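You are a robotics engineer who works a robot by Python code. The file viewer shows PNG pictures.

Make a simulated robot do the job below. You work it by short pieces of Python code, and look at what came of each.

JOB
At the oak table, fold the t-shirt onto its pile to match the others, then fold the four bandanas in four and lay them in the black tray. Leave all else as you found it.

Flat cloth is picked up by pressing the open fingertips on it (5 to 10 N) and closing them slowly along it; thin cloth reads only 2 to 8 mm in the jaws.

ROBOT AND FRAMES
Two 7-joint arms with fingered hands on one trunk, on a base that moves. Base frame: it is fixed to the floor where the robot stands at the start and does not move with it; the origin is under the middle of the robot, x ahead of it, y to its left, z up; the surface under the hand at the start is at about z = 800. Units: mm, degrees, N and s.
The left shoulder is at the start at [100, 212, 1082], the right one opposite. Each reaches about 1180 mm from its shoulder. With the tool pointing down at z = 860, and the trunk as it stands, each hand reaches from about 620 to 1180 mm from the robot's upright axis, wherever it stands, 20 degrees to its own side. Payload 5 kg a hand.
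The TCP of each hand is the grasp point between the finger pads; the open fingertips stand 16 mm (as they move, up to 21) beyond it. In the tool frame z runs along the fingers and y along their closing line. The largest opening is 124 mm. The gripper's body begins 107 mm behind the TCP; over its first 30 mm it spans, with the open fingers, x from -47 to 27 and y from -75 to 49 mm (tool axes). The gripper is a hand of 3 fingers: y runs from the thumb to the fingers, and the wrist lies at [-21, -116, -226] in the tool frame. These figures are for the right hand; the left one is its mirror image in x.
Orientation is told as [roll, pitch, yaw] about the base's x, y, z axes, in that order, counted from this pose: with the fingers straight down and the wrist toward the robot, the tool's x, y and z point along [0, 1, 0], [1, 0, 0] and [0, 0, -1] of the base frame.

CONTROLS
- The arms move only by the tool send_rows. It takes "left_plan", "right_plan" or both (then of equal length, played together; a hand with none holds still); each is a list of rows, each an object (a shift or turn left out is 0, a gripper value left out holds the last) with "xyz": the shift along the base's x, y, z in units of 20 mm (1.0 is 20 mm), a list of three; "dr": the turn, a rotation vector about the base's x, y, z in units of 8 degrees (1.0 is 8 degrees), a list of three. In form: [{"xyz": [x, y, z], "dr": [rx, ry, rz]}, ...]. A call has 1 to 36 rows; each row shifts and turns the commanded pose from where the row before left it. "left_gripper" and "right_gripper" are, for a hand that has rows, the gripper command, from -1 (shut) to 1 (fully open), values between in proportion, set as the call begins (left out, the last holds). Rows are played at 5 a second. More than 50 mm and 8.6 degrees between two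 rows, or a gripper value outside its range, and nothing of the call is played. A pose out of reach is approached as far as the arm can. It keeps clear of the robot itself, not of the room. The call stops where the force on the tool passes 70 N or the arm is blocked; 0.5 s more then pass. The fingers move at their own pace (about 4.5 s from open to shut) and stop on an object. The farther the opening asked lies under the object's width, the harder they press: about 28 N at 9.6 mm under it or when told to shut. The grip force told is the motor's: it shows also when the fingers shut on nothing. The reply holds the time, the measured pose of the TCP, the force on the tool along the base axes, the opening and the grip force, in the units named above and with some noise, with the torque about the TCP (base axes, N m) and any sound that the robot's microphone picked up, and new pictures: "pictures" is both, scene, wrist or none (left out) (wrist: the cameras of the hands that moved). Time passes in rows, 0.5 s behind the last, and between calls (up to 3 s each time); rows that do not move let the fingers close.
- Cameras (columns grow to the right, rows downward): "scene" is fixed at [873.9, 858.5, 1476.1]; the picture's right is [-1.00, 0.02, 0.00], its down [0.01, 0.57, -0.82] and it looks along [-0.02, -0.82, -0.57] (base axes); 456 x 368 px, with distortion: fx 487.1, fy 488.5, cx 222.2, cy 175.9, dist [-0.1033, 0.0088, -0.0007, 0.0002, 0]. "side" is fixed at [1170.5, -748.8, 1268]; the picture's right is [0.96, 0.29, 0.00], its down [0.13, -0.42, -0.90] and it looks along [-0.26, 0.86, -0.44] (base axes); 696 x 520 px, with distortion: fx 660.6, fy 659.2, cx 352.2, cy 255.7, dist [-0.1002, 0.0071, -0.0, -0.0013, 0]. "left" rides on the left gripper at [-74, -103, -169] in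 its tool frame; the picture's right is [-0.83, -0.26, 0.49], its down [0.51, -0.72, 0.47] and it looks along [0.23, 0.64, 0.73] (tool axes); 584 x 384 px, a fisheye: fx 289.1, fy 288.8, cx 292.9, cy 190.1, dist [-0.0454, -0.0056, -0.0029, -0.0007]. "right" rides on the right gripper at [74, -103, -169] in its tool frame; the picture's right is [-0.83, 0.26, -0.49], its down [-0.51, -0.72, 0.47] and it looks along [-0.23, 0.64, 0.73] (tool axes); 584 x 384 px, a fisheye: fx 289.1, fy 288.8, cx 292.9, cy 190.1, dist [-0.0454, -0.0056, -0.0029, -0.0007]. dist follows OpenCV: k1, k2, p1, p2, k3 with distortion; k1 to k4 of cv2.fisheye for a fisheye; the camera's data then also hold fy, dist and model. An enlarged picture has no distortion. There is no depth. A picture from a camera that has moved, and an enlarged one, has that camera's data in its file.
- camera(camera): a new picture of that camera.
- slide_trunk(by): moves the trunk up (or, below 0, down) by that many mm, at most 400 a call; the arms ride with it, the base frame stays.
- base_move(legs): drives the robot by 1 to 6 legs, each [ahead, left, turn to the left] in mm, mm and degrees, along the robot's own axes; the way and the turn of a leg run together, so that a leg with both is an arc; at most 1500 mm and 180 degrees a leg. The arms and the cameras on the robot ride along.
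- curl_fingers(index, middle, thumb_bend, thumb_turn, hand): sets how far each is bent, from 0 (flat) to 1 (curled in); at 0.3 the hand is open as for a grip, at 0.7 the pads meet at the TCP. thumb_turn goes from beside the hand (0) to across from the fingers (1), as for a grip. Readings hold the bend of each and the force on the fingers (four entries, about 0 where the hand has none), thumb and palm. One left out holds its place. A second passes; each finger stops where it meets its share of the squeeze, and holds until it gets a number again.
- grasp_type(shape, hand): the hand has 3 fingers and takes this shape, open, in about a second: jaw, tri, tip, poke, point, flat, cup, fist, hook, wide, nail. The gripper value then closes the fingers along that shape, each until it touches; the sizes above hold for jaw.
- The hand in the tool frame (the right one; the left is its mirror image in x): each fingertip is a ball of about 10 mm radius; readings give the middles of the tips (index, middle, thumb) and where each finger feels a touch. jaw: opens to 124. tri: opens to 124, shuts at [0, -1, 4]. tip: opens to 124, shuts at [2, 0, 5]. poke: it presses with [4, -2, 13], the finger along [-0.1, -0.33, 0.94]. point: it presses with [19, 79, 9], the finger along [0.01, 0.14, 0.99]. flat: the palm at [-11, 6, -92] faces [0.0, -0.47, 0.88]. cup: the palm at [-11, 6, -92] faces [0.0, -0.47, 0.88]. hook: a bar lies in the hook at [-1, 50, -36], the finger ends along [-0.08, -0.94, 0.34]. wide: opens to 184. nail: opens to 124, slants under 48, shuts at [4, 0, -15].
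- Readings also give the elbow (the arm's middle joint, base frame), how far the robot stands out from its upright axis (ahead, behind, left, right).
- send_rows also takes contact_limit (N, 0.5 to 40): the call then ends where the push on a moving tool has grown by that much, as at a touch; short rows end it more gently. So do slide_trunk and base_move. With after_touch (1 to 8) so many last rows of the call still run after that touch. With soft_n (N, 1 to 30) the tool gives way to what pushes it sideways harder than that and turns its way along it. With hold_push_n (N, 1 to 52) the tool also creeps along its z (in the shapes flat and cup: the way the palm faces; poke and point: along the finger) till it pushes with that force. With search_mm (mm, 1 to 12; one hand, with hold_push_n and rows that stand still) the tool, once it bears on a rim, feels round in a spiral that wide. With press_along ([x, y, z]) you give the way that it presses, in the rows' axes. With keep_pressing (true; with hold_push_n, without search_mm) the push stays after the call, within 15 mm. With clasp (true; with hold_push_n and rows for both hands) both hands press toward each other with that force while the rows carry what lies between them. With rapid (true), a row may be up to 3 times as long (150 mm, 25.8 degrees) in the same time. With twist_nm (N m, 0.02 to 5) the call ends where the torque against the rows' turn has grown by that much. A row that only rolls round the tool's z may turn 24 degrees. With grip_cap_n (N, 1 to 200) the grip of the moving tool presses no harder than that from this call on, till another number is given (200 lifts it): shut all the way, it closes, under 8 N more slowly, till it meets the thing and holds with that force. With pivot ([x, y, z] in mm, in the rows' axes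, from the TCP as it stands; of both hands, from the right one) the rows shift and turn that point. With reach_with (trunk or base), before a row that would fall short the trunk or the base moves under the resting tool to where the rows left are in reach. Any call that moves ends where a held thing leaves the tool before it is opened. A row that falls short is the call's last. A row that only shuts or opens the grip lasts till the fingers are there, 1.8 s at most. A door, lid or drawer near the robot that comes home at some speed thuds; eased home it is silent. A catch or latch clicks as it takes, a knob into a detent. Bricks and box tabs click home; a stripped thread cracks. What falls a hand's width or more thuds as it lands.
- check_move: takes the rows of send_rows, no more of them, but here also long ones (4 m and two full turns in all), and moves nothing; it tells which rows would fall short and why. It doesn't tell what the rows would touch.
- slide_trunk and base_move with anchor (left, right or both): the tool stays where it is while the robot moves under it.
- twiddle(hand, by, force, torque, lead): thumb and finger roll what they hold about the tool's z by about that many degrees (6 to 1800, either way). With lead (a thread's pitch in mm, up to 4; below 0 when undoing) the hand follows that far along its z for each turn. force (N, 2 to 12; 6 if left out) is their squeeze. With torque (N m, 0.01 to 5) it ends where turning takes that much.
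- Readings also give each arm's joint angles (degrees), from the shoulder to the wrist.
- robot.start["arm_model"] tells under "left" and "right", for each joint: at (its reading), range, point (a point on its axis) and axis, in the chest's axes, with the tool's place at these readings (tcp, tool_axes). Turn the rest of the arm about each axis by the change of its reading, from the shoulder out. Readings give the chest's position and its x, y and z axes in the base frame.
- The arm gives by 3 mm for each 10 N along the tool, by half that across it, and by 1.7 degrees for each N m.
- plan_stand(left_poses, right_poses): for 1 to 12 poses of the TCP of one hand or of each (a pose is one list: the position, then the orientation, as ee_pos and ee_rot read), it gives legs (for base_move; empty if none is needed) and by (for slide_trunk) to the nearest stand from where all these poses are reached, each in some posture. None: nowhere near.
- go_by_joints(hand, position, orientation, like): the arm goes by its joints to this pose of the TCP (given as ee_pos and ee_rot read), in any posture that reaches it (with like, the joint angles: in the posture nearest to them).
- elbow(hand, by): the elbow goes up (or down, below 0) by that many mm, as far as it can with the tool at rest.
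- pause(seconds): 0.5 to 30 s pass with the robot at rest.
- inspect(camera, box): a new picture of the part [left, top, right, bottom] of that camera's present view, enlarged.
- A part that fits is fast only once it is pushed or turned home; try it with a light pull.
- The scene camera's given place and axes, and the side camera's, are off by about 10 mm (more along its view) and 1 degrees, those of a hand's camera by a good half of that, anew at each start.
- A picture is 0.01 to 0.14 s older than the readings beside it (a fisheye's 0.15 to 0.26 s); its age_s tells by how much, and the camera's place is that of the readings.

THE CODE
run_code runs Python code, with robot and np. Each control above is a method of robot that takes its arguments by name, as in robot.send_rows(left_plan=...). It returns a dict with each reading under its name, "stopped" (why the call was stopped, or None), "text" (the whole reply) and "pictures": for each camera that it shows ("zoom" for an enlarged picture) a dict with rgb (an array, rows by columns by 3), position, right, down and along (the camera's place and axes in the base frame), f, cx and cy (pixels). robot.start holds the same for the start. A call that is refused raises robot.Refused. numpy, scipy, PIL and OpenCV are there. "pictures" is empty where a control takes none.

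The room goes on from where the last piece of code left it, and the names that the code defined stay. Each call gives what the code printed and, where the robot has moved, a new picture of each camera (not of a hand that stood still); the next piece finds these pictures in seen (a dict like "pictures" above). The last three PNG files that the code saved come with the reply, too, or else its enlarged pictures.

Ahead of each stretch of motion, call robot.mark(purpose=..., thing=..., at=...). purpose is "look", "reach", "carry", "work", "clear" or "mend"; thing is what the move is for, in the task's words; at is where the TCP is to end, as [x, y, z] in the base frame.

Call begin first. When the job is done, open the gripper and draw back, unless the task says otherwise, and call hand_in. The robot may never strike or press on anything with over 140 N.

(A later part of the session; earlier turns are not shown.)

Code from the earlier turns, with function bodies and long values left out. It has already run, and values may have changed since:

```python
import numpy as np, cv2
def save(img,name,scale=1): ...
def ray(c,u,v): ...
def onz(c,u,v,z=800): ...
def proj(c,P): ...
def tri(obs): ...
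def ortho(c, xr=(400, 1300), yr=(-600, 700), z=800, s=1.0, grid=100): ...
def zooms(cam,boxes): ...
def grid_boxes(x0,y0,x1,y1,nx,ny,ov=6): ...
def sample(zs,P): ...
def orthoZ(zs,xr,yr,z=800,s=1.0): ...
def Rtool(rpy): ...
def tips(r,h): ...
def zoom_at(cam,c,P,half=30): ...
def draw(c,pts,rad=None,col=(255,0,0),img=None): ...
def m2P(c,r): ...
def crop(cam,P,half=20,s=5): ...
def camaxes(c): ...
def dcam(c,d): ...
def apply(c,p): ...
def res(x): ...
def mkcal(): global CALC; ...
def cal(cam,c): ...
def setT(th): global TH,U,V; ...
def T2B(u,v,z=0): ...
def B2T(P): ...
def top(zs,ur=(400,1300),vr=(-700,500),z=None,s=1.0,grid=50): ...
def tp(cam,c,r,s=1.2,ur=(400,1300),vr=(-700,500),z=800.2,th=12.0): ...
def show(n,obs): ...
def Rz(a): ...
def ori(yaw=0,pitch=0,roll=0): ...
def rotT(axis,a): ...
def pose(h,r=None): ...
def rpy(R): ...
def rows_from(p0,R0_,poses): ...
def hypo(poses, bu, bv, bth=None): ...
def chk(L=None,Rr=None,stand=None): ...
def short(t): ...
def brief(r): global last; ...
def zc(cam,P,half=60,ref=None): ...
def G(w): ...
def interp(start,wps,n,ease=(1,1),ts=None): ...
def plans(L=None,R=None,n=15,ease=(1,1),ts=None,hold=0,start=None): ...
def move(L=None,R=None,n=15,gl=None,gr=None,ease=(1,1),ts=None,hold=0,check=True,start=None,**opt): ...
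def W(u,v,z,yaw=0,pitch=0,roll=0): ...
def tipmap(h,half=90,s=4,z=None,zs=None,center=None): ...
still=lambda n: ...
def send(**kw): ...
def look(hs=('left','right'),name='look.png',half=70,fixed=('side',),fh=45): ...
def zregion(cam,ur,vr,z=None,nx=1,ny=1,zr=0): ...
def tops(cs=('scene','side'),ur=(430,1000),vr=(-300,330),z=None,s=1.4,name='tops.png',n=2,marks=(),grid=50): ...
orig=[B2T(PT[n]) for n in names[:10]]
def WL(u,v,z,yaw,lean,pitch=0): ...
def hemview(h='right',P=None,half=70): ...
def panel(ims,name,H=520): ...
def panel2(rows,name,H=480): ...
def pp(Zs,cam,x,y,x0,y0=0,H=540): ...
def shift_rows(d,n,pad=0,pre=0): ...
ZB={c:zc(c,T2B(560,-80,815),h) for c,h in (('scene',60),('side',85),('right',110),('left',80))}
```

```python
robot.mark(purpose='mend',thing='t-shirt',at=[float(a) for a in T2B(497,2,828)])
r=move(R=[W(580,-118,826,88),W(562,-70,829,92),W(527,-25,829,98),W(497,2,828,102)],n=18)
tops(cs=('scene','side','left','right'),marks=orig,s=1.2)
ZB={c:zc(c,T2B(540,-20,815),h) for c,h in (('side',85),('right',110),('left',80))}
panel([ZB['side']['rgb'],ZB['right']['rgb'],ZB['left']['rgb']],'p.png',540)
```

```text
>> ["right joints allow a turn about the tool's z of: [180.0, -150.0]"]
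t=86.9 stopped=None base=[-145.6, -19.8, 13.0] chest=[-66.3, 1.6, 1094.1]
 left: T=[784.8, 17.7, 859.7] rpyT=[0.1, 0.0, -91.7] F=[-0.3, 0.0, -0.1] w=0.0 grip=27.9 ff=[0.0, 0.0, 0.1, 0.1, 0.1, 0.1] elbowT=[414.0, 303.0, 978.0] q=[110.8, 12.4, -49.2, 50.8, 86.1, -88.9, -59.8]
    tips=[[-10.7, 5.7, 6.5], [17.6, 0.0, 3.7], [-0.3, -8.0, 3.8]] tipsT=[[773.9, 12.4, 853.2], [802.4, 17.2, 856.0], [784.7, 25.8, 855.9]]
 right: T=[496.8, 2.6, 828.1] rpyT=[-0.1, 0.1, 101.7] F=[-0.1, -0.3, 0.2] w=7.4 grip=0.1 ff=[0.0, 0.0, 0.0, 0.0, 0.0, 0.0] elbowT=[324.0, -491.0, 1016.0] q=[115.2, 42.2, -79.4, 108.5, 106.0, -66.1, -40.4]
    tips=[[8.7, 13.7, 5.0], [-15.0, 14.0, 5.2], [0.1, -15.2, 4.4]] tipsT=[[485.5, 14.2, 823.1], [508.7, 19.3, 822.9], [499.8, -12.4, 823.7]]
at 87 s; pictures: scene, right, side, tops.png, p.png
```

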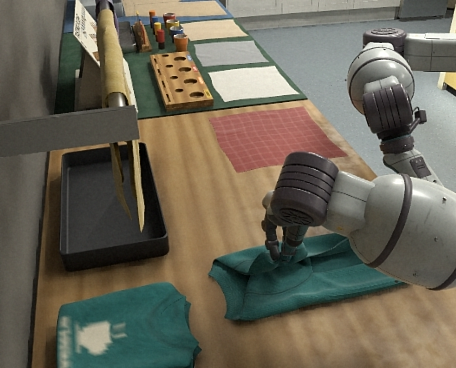

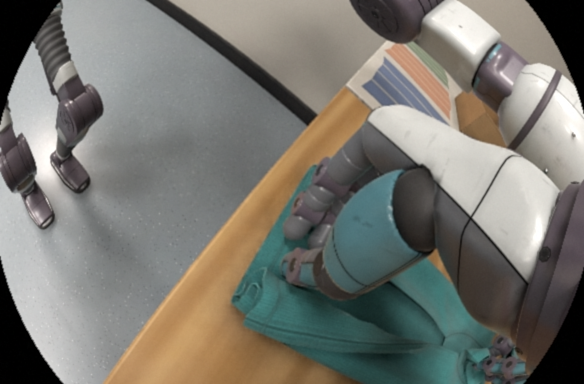

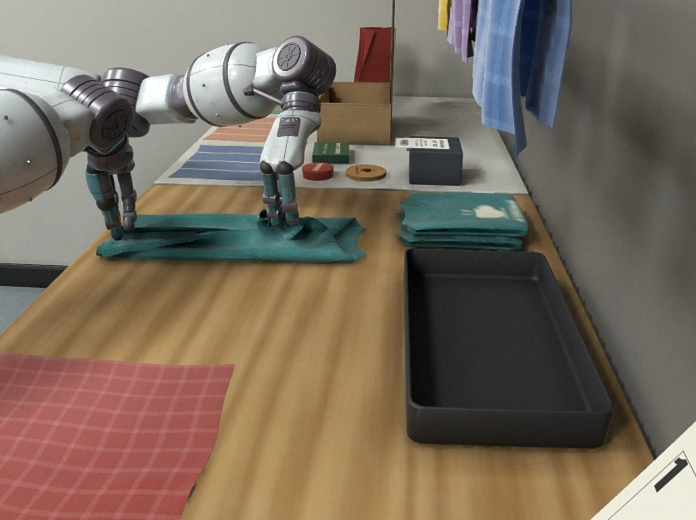

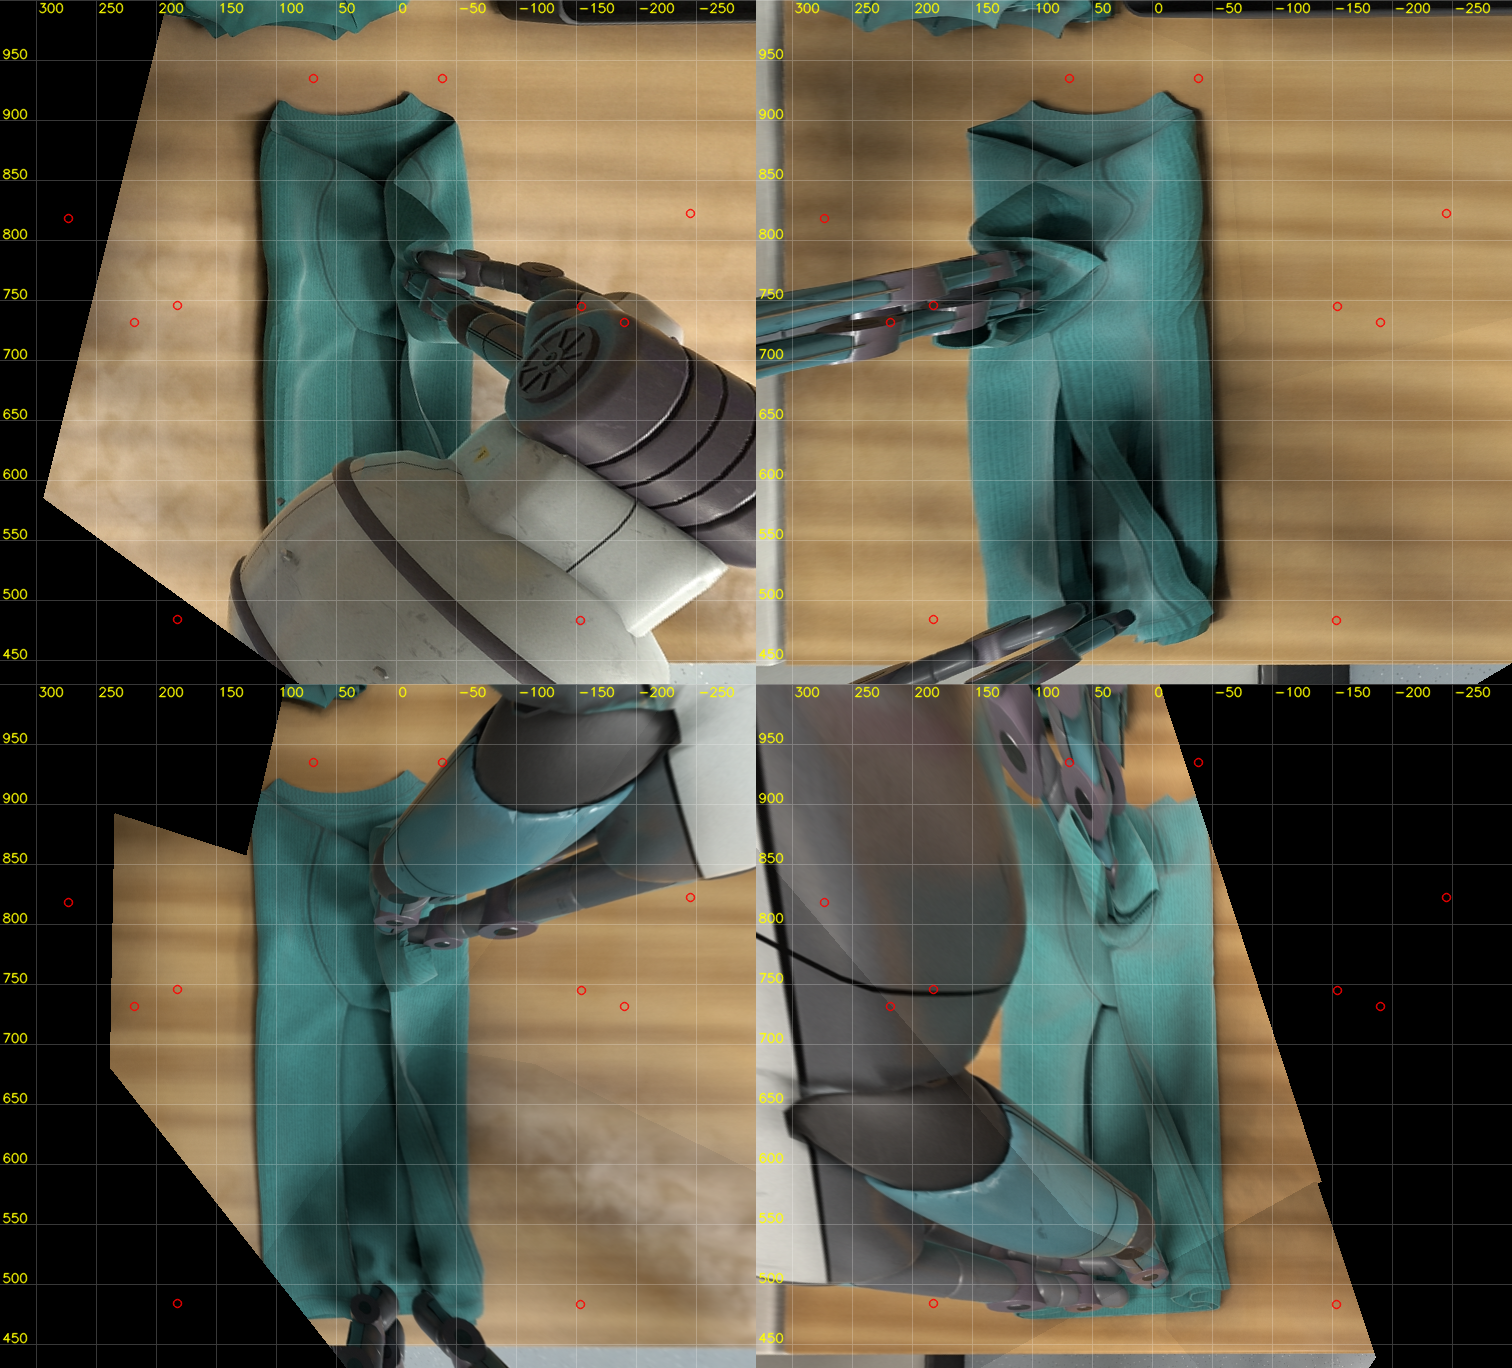

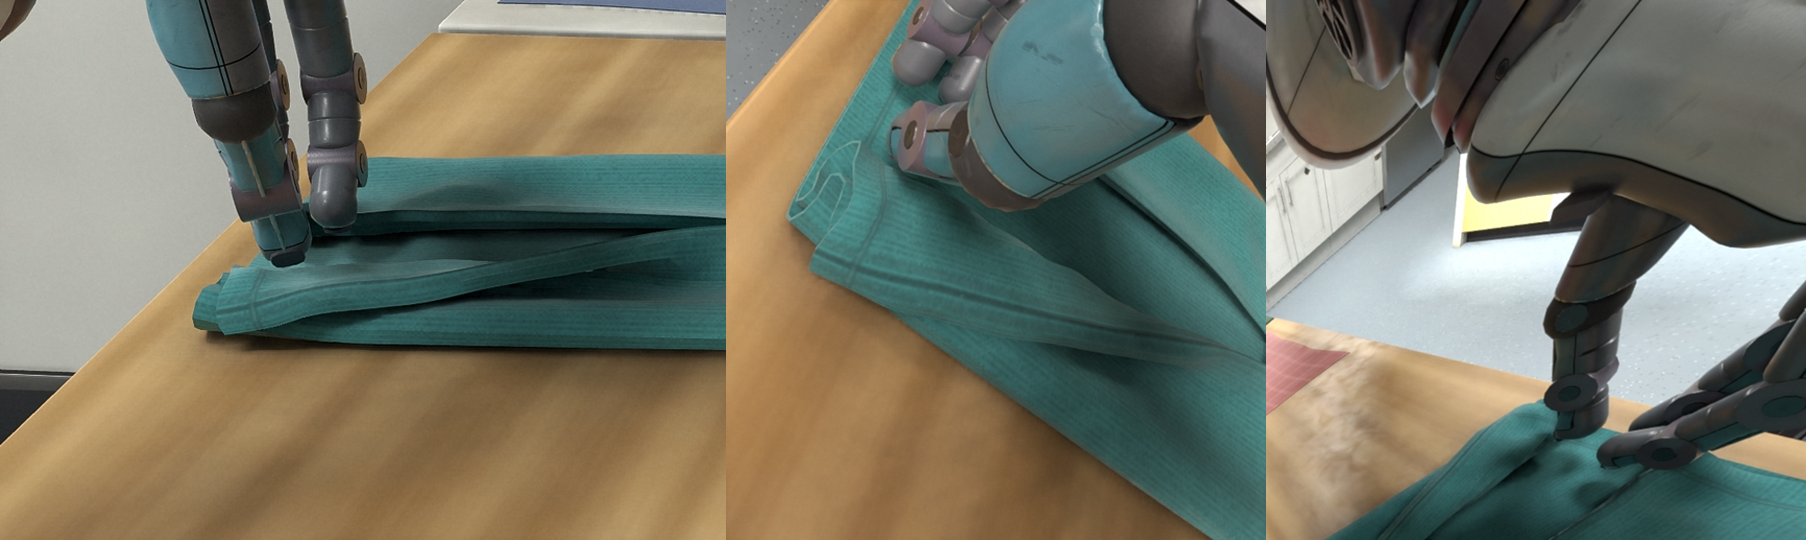

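```python
robot.mark(purpose='work',thing='t-shirt',at=[float(a) for a in T2B(785,28,847)])
r=move(L=[W(785,28,847,-90)],R=[W(499,-8,850,98)],n=4,ease=(1,0))
robot.mark(purpose='clear',thing='t-shirt',at=[float(a) for a in T2B(785,-45,868)])
kw=plans(L=[W(785,28,875,-80),W(785,-45,868,-55)],R=[W(502,-55,855,92),W(505,-98,834,90)],n=9,ts=[0.4,1])
kw['left_plan']=still(2)+kw['left_plan']; kw['right_plan']=kw['right_plan']+still(2)
r=send(**kw,left_gripper=G(20))
tops(cs=('scene','side','left','right'),marks=orig,s=1.2)
ZA={c:zc(c,T2B(790,30,825),h) for c,h in (('scene',55),('side',65),('left',110))}
panel([ZA['scene']['rgb'],ZA['side']['rgb'],ZA['left']['rgb']],'p.png',540)
```

```text
>> ["left joints allow a turn about the tool's z of: [30.0, -200.0]", "right joints allow a turn about the tool's z of: [180.0, -150.0]"]
t=88.2 stopped=None base=[-145.6, -19.7, 13.0] chest=[-66.3, 1.7, 1094.1]
 left: T=[785.9, 28.1, 847.1] rpyT=[0.1, 0.0, -90.2] F=[-0.4, 0.3, -0.1] w=0.0 grip=28.3 ff=[0.0, 0.0, 0.1, 0.0, 0.0, 0.0] elbowT=[411.0, 312.0, 970.0] q=[109.7, 13.4, -49.0, 51.7, 85.5, -87.9, -59.2]
    tips=[[-10.7, 5.7, 6.5], [17.6, 0.0, 3.7], [-0.3, -8.0, 3.8]] tipsT=[[775.2, 22.4, 840.6], [803.5, 28.0, 843.4], [785.6, 36.1, 843.3]]
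 right: T=[499.4, -7.6, 849.7] rpyT=[-0.1, 0.1, 98.2] F=[0.1, -0.2, 0.3] w=7.4 grip=0.1 ff=[0.0, 0.0, 0.0, 0.0, 0.0, 0.0] elbowT=[317.0, -500.0, 1025.0] q=[116.4, 43.7, -78.3, 109.6, 105.9, -66.3, -36.7]
    tips=[[8.7, 13.7, 5.0], [-15.0, 14.0, 5.2], [0.1, -15.2, 4.4]] tipsT=[[488.9, 4.7, 844.7], [512.3, 8.4, 844.5], [501.5, -22.7, 845.3]]
t=90.9 stopped=None base=[-145.6, -19.8, 13.0] chest=[-66.2, 1.6, 1093.8]
 left: T=[785.3, -44.5, 868.1] rpyT=[0.1, -0.1, -54.8] F=[0.1, 0.0, 0.2] w=18.3 grip=0.0 ff=[0.0, 0.0, 0.0, 0.0, 0.0, 0.1] elbowT=[405.0, 321.0, 952.0] q=[107.7, 14.6, -52.9, 68.6, 67.2, -74.8, -12.2]
    tips=[[-7.1, 20.5, 5.7], [15.8, 20.0, 5.7], [0.5, -21.0, 3.7]] tipsT=[[791.3, -65.4, 862.4], [809.7, -51.8, 862.5], [773.6, -27.1, 864.4]]
 right: T=[505.1, -98.8, 834.3] rpyT=[-0.2, -0.2, 90.0] F=[-0.1, -0.2, 0.2] w=7.4 grip=0.2 ff=[0.0, 0.0, 0.1, 0.0, 0.1, 0.0] elbowT=[254.0, -564.0, 1027.0] q=[114.7, 54.4, -78.2, 112.1, 106.1, -63.9, -37.5]
    tips=[[8.7, 13.7, 5.0], [-15.0, 14.0, 5.2], [0.1, -15.2, 4.4]] tipsT=[[496.4, -85.0, 829.3], [520.1, -84.7, 829.2], [505.0, -113.9, 829.8]]
at 91 s; pictures: scene, right, left, side, tops.png, p.png
```

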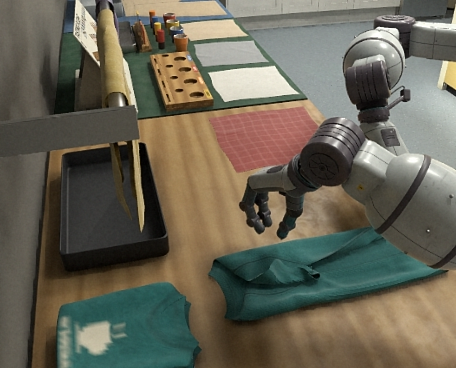

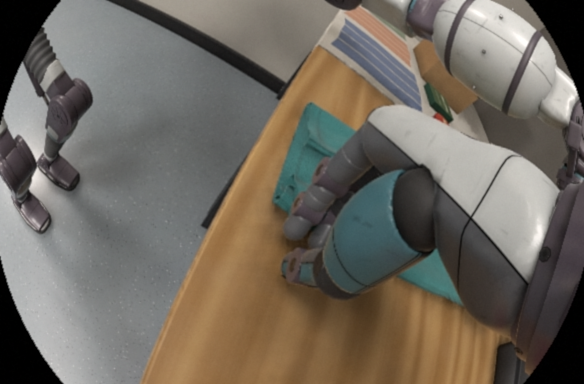

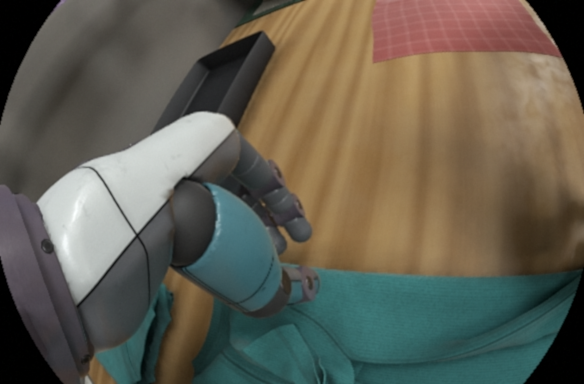

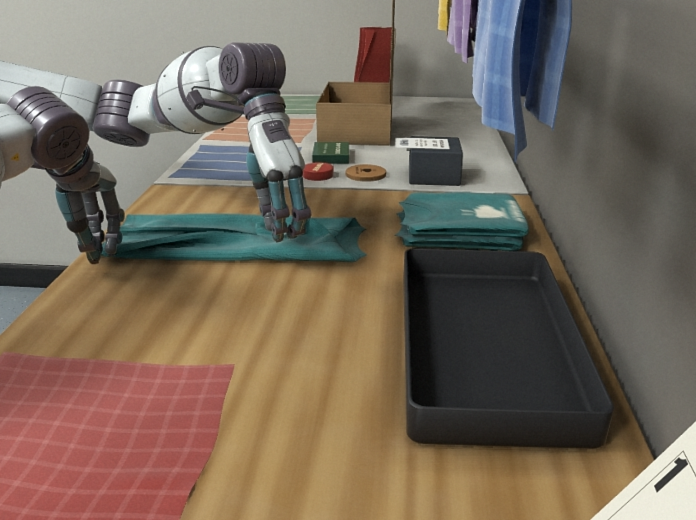

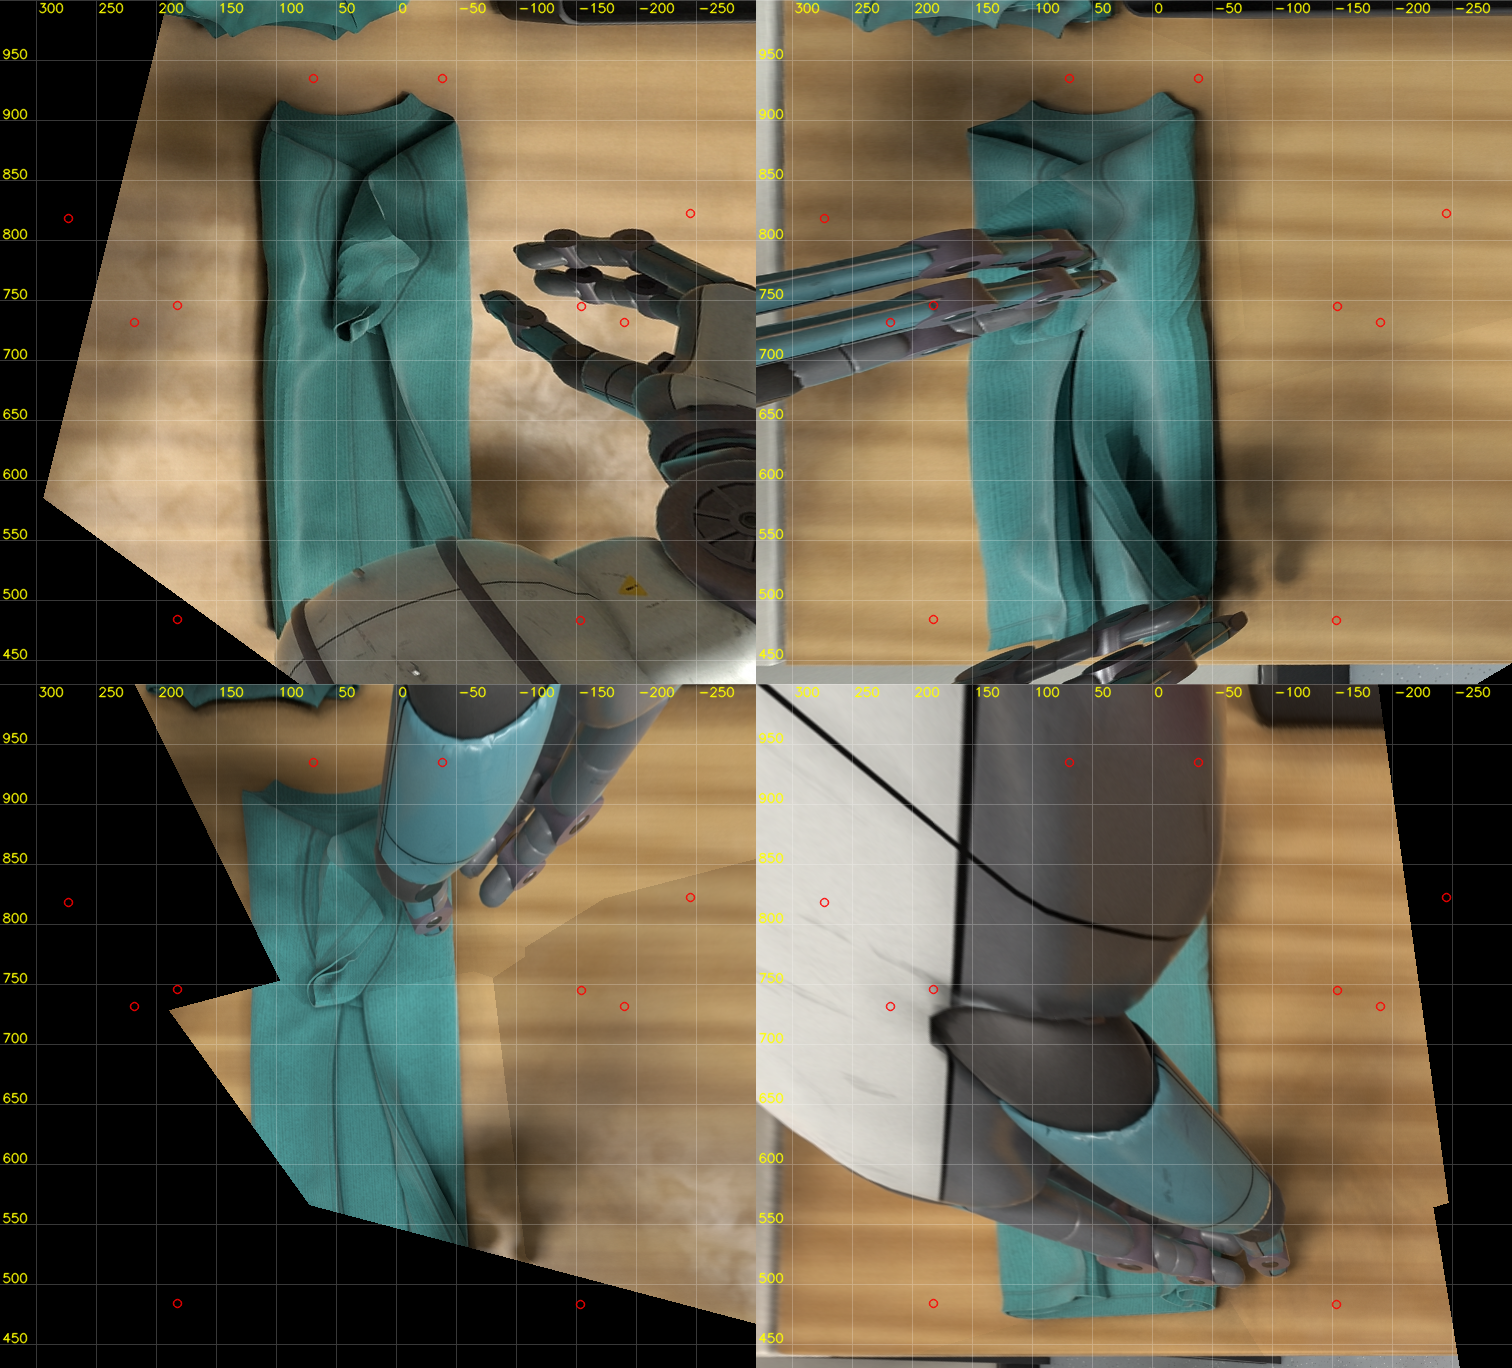

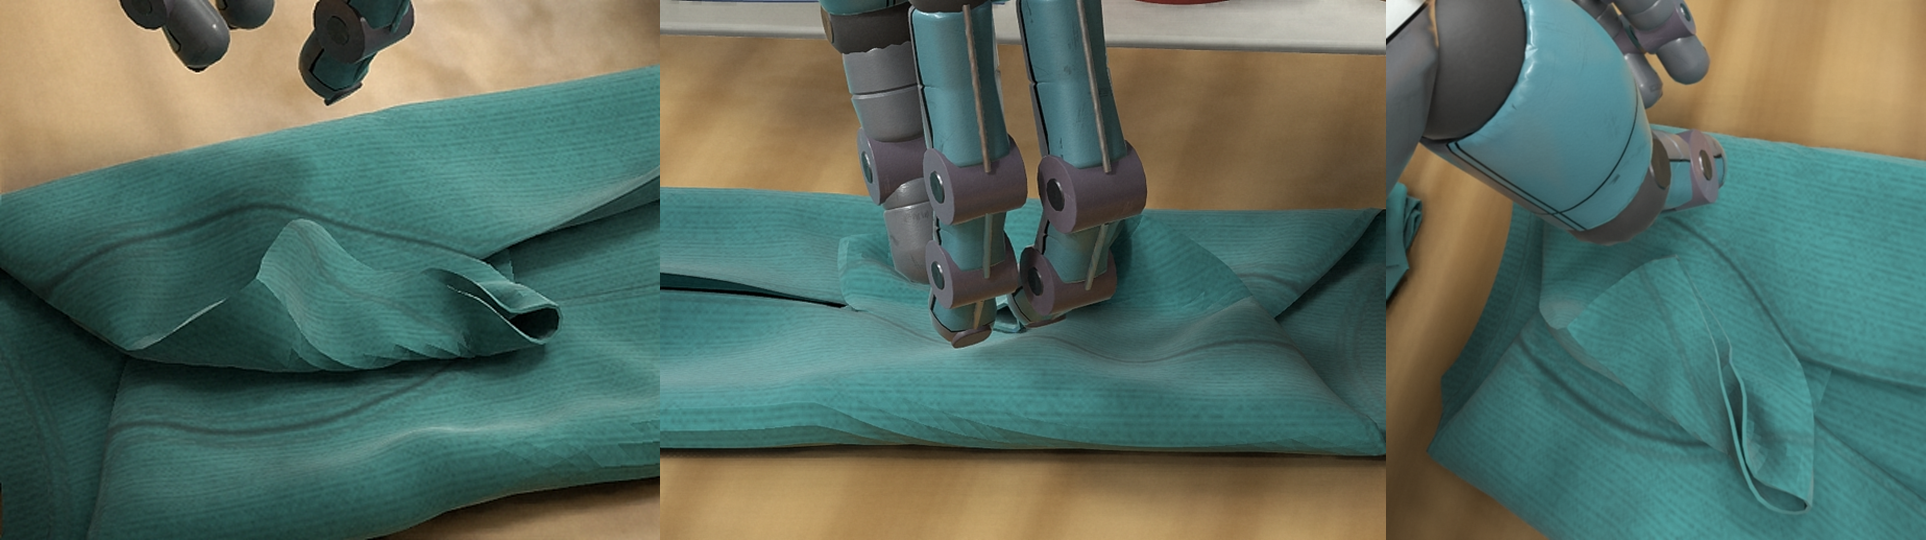

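```python
robot.mark(purpose='work',thing='t-shirt',at=[float(a) for a in T2B(797,135,847)])
r=move(L=[W(785,-25,843,-50),W(787,15,841,-42),W(792,75,844,-32),W(797,130,846,-25),W(815,145,885,-22)],
       R=[W(503,-80,827,90),W(500,-50,828,90),W(495,-18,828,90),W(489,10,829,90),W(500,12,870,85)],n=20,ts=[0.13,0.33,0.58,0.8,1])
tops(cs=('scene','side','left','right'),marks=orig,s=1.2)
```

```text
>> ["left joints allow a turn about the tool's z of: [80.0, -140.0]", "right joints allow a turn about the tool's z of: [170.0, -170.0]"]
t=95.2 stopped=None base=[-145.6, -19.8, 13.0] chest=[-66.2, 1.7, 1093.6]
 left: T=[813.8, 144.2, 885.2] rpyT=[-0.1, 0.1, -22.1] F=[-0.5, 0.0, 0.0] w=18.3 grip=0.2 ff=[0.1, 0.0, 0.1, 0.0, 0.0, 0.0] elbowT=[366.0, 431.0, 952.0] q=[106.0, 28.5, -50.4, 77.3, 55.0, -77.3, 14.3]
    tips=[[-7.1, 20.5, 5.7], [15.8, 20.0, 5.7], [0.5, -21.0, 3.7]] tipsT=[[830.2, 130.0, 879.5], [838.3, 151.4, 879.4], [794.6, 152.6, 881.5]]
 right: T=[500.0, 11.5, 870.0] rpyT=[0.2, 0.1, 84.8] F=[-0.1, -0.2, 0.3] w=7.4 grip=0.1 ff=[0.1, 0.0, 0.0, 0.0, 0.0, 0.0] elbowT=[319.0, -501.0, 1041.0] q=[119.1, 43.8, -79.2, 113.3, 98.4, -62.0, -18.1]
    tips=[[8.7, 13.7, 5.0], [-15.0, 14.0, 5.2], [0.1, -15.2, 4.4]] tipsT=[[492.5, 25.9, 865.0], [516.2, 24.0, 864.7], [498.5, -3.7, 865.6]]
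at 95 s; pictures: scene, right, left, side, tops.png
```

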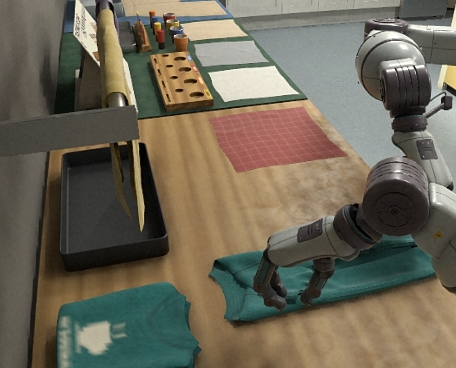

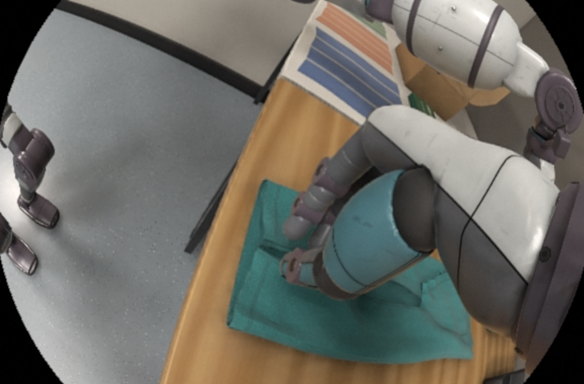

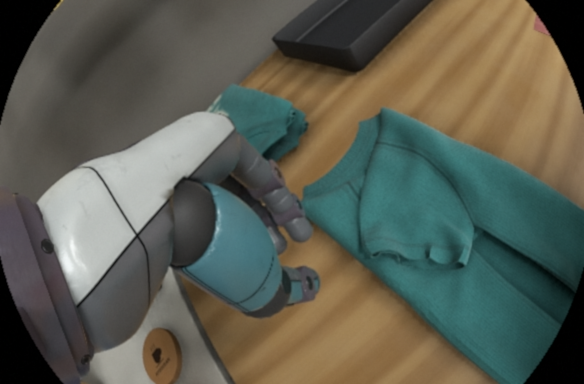

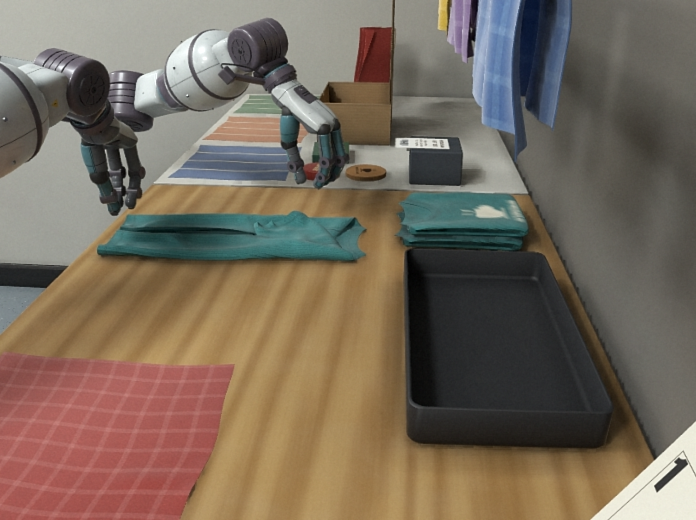

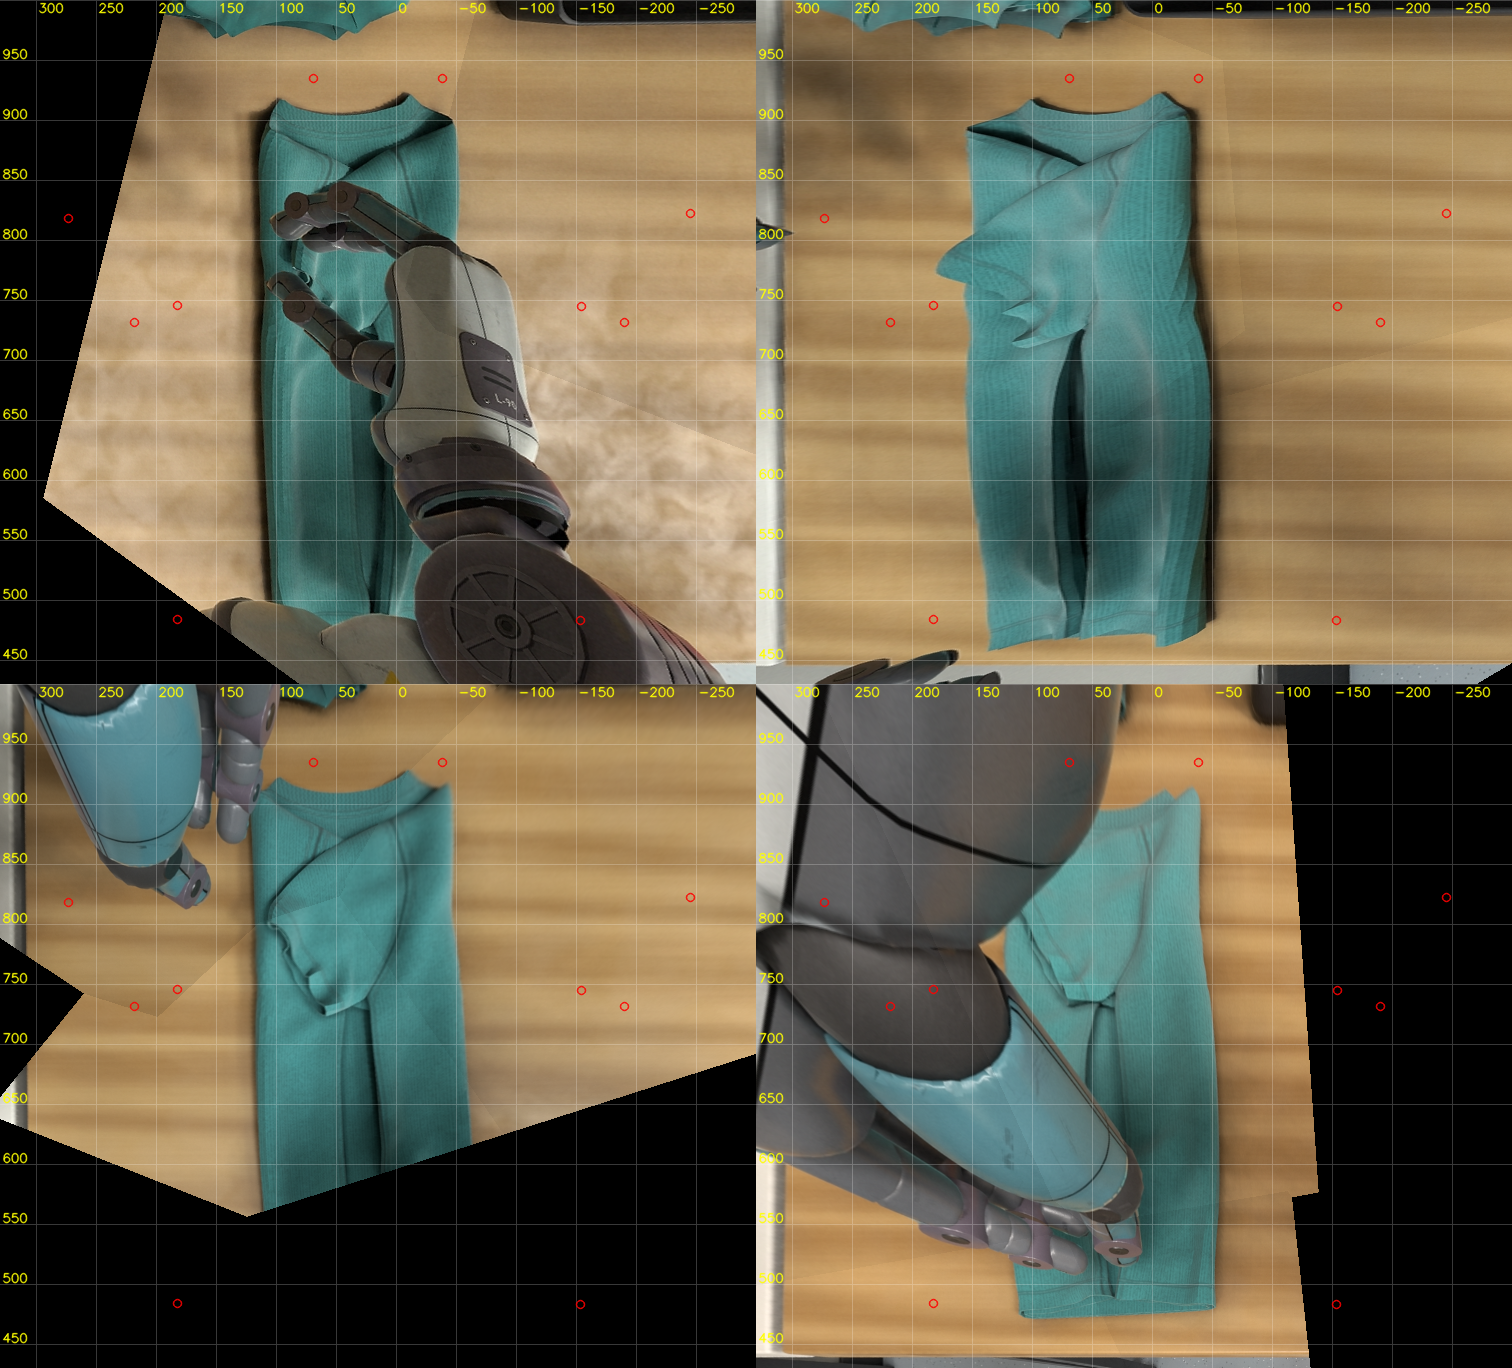

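```python
robot.mark(purpose='reach',thing='t-shirt',at=[float(a) for a in T2B(862,-26,815)])
r=move(L=[W(845,125,882,-23),W(858,102,850,-24)],R=[W(760,-40,895,40),W(863,-26,843,24)],n=16,gl=40,gr=40,ts=[0.68,1])
if r: save(np.hstack([tipmap('left',z=808),tipmap('right',z=808)]),'tm.png')
```

```text
>> ["left joints allow a turn about the tool's z of: [60.0, -70.0]", "right joints allow a turn about the tool's z of: [90.0, -60.0]"]
t=98.8 stopped=None base=[-145.6, -19.8, 13.0] chest=[-66.4, 1.6, 1094.4]
 left: T=[857.6, 102.1, 850.3] rpyT=[-0.1, -0.1, -24.1] F=[-0.4, 0.0, 0.1] w=35.6 grip=0.0 ff=[0.0, 0.0, 0.0, 0.0, 0.0, 0.0] elbowT=[389.0, 379.0, 955.0] q=[107.3, 21.8, -52.9, 66.1, 54.5, -71.4, 9.6]
    tips=[[-7.9, 29.1, 4.4], [15.5, 28.6, 4.7], [0.1, -29.3, 3.7]] tipsT=[[881.0, 83.0, 846.0], [890.1, 104.6, 845.6], [830.9, 114.2, 846.5]]
 right: T=[863.2, -26.3, 842.7] rpyT=[0.1, -0.1, 24.0] F=[0.1, -0.3, 0.0] w=36.6 grip=0.0 ff=[0.0, 0.1, 0.0, 0.1, 0.0, 0.0] elbowT=[405.0, -350.0, 1060.0] q=[123.2, 23.1, -85.8, 63.4, 74.5, -55.9, 19.6]
    tips=[[8.7, 29.5, 4.2], [-15.1, 30.8, 5.1], [-2.3, -29.5, 4.0]] tipsT=[[886.6, -6.3, 838.6], [897.5, -27.5, 837.6], [837.2, -40.4, 838.6]]
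at 99 s; pictures: scene, right, left, side, tm.png
```

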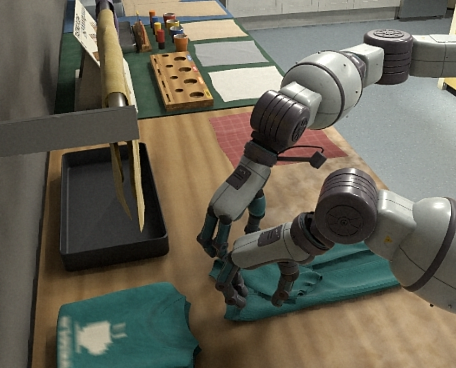

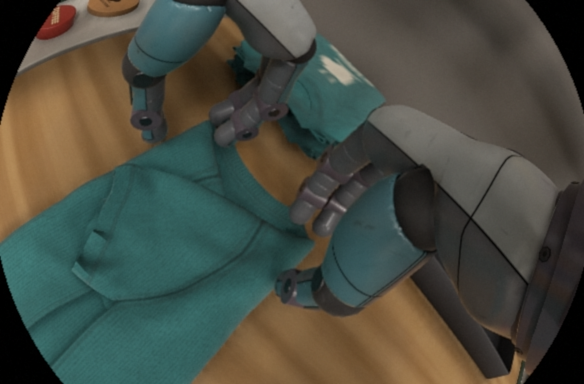

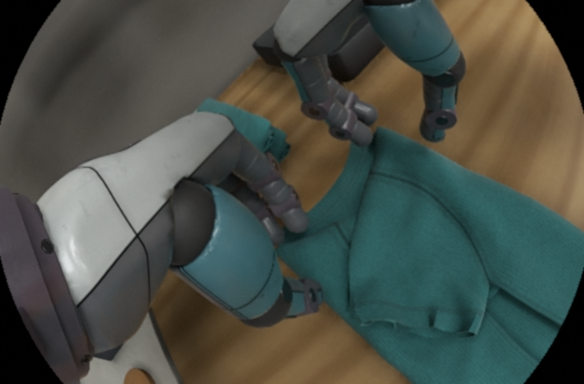

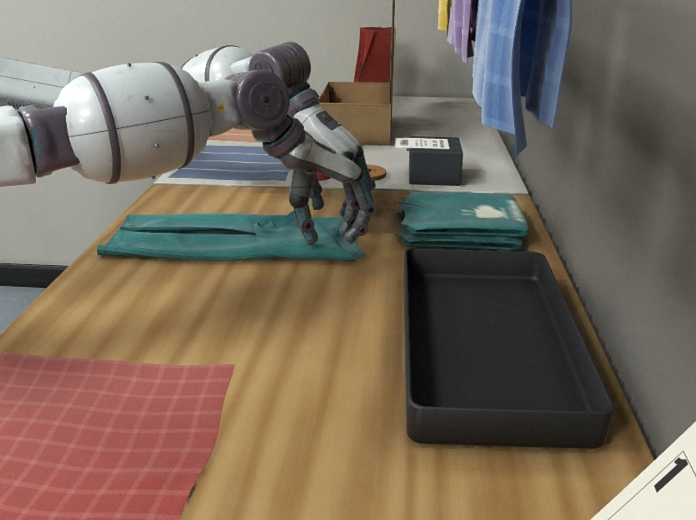

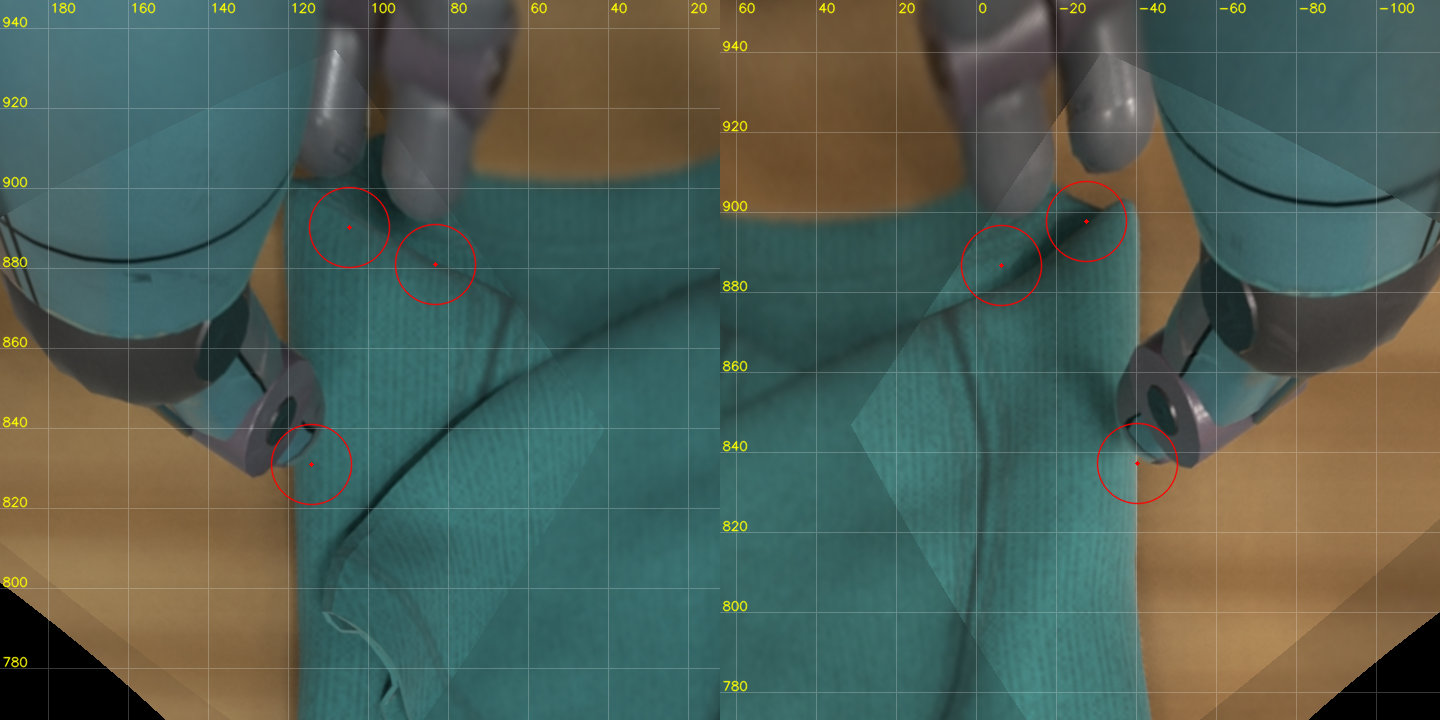

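```python
r=send(left_plan=shift_rows((0,-6,-12),2)+shift_rows((0,0,-8),2,3),right_plan=shift_rows((-2,9,-12),2)+shift_rows((0,0,-8),2,3),hold_push_n=7)
r=send(left_plan=shift_rows((-14,5,0),6,5),right_plan=shift_rows((-14,-5,0),6,5),left_gripper=-1,right_gripper=-1,hold_push_n=7)
def look2(name='look.png',half=75):
    m=(pose('left')[0]+pose('right')[0])/2
    panel2([[zc('left',pose('left')[0],half)['rgb'],zc('right',pose('right')[0],half)['rgb'],zc('left',pose('right')[0],half*0.7)['rgb']],[zc('side',m,70)['rgb'],zc('scene',m,70)['rgb'],zc('right',pose('left')[0],half*0.7)['rgb']]],name,520)
look2()
```

```text
t=100.5 stopped=None base=[-145.6, -19.8, 13.0] chest=[-67.9, 1.2, 1094.7]
 left: T=[857.8, 96.0, 823.6] rpyT=[-0.1, -0.1, -24.1] F=[0.3, 0.6, 7.5] w=39.7 grip=0.1 ff=[0.1, 0.1, 0.0, 0.0, 0.0, 0.0] elbowT=[387.0, 373.0, 941.0] q=[105.6, 21.1, -53.1, 65.4, 53.3, -69.7, 9.6]
    tips=[[-7.9, 29.1, 4.4], [15.5, 28.6, 4.7], [-0.1, -29.7, 2.1]] tipsT=[[881.1, 76.9, 819.3], [890.2, 98.5, 818.9], [830.6, 108.1, 821.4]]
 right: T=[860.4, -17.2, 815.1] rpyT=[0.0, -0.1, 24.0] F=[0.3, -0.6, 7.5] w=39.4 grip=0.1 ff=[0.0, 0.1, 0.0, 0.0, 0.1, 0.1] elbowT=[406.0, -344.0, 1044.0] q=[121.2, 22.3, -85.9, 63.1, 72.7, -54.5, 20.5]
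    tips=[[8.7, 29.5, 4.2], [-15.1, 30.8, 5.1], [-0.5, -30.9, 3.3]] tipsT=[[883.8, 2.7, 811.0], [894.7, -18.5, 810.1], [832.4, -30.2, 811.7]]
t=103.2 stopped=None base=[-145.6, -19.8, 13.0] chest=[-67.9, 1.2, 1094.7]
 left: T=[842.9, 100.3, 824.2] rpyT=[-0.1, -0.2, -24.1] F=[-0.6, -1.1, 6.8] w=0.0 grip=27.7 ff=[0.0, 0.1, 0.0, 0.1, 0.2, 0.0] elbowT=[379.0, 388.0, 935.0] q=[104.5, 22.9, -52.8, 69.3, 53.1, -70.7, 11.1]
    tips=[[-8.0, 2.9, 5.5], [15.4, 3.5, 3.7], [0.8, -13.5, 4.1]] tipsT=[[842.3, 91.8, 818.7], [852.3, 112.9, 820.5], [830.9, 106.5, 820.1]]
 right: T=[845.7, -20.4, 815.5] rpyT=[0.1, -0.3, 24.1] F=[-1.3, 0.1, 6.3] w=0.0 grip=27.7 ff=[0.1, 0.0, 0.0, 0.0, 0.1, 0.0] elbowT=[401.0, -360.0, 1043.0] q=[121.0, 24.4, -85.9, 67.3, 71.3, -54.8, 22.9]
    tips=[[10.3, 1.9, 5.4], [-15.7, 5.3, 5.3], [-1.3, -12.7, 3.9]] tipsT=[[843.2, -10.2, 810.1], [857.0, -32.6, 810.2], [834.6, -26.8, 811.5]]
at 103 s; pictures: scene, right, left, side, look.png
```

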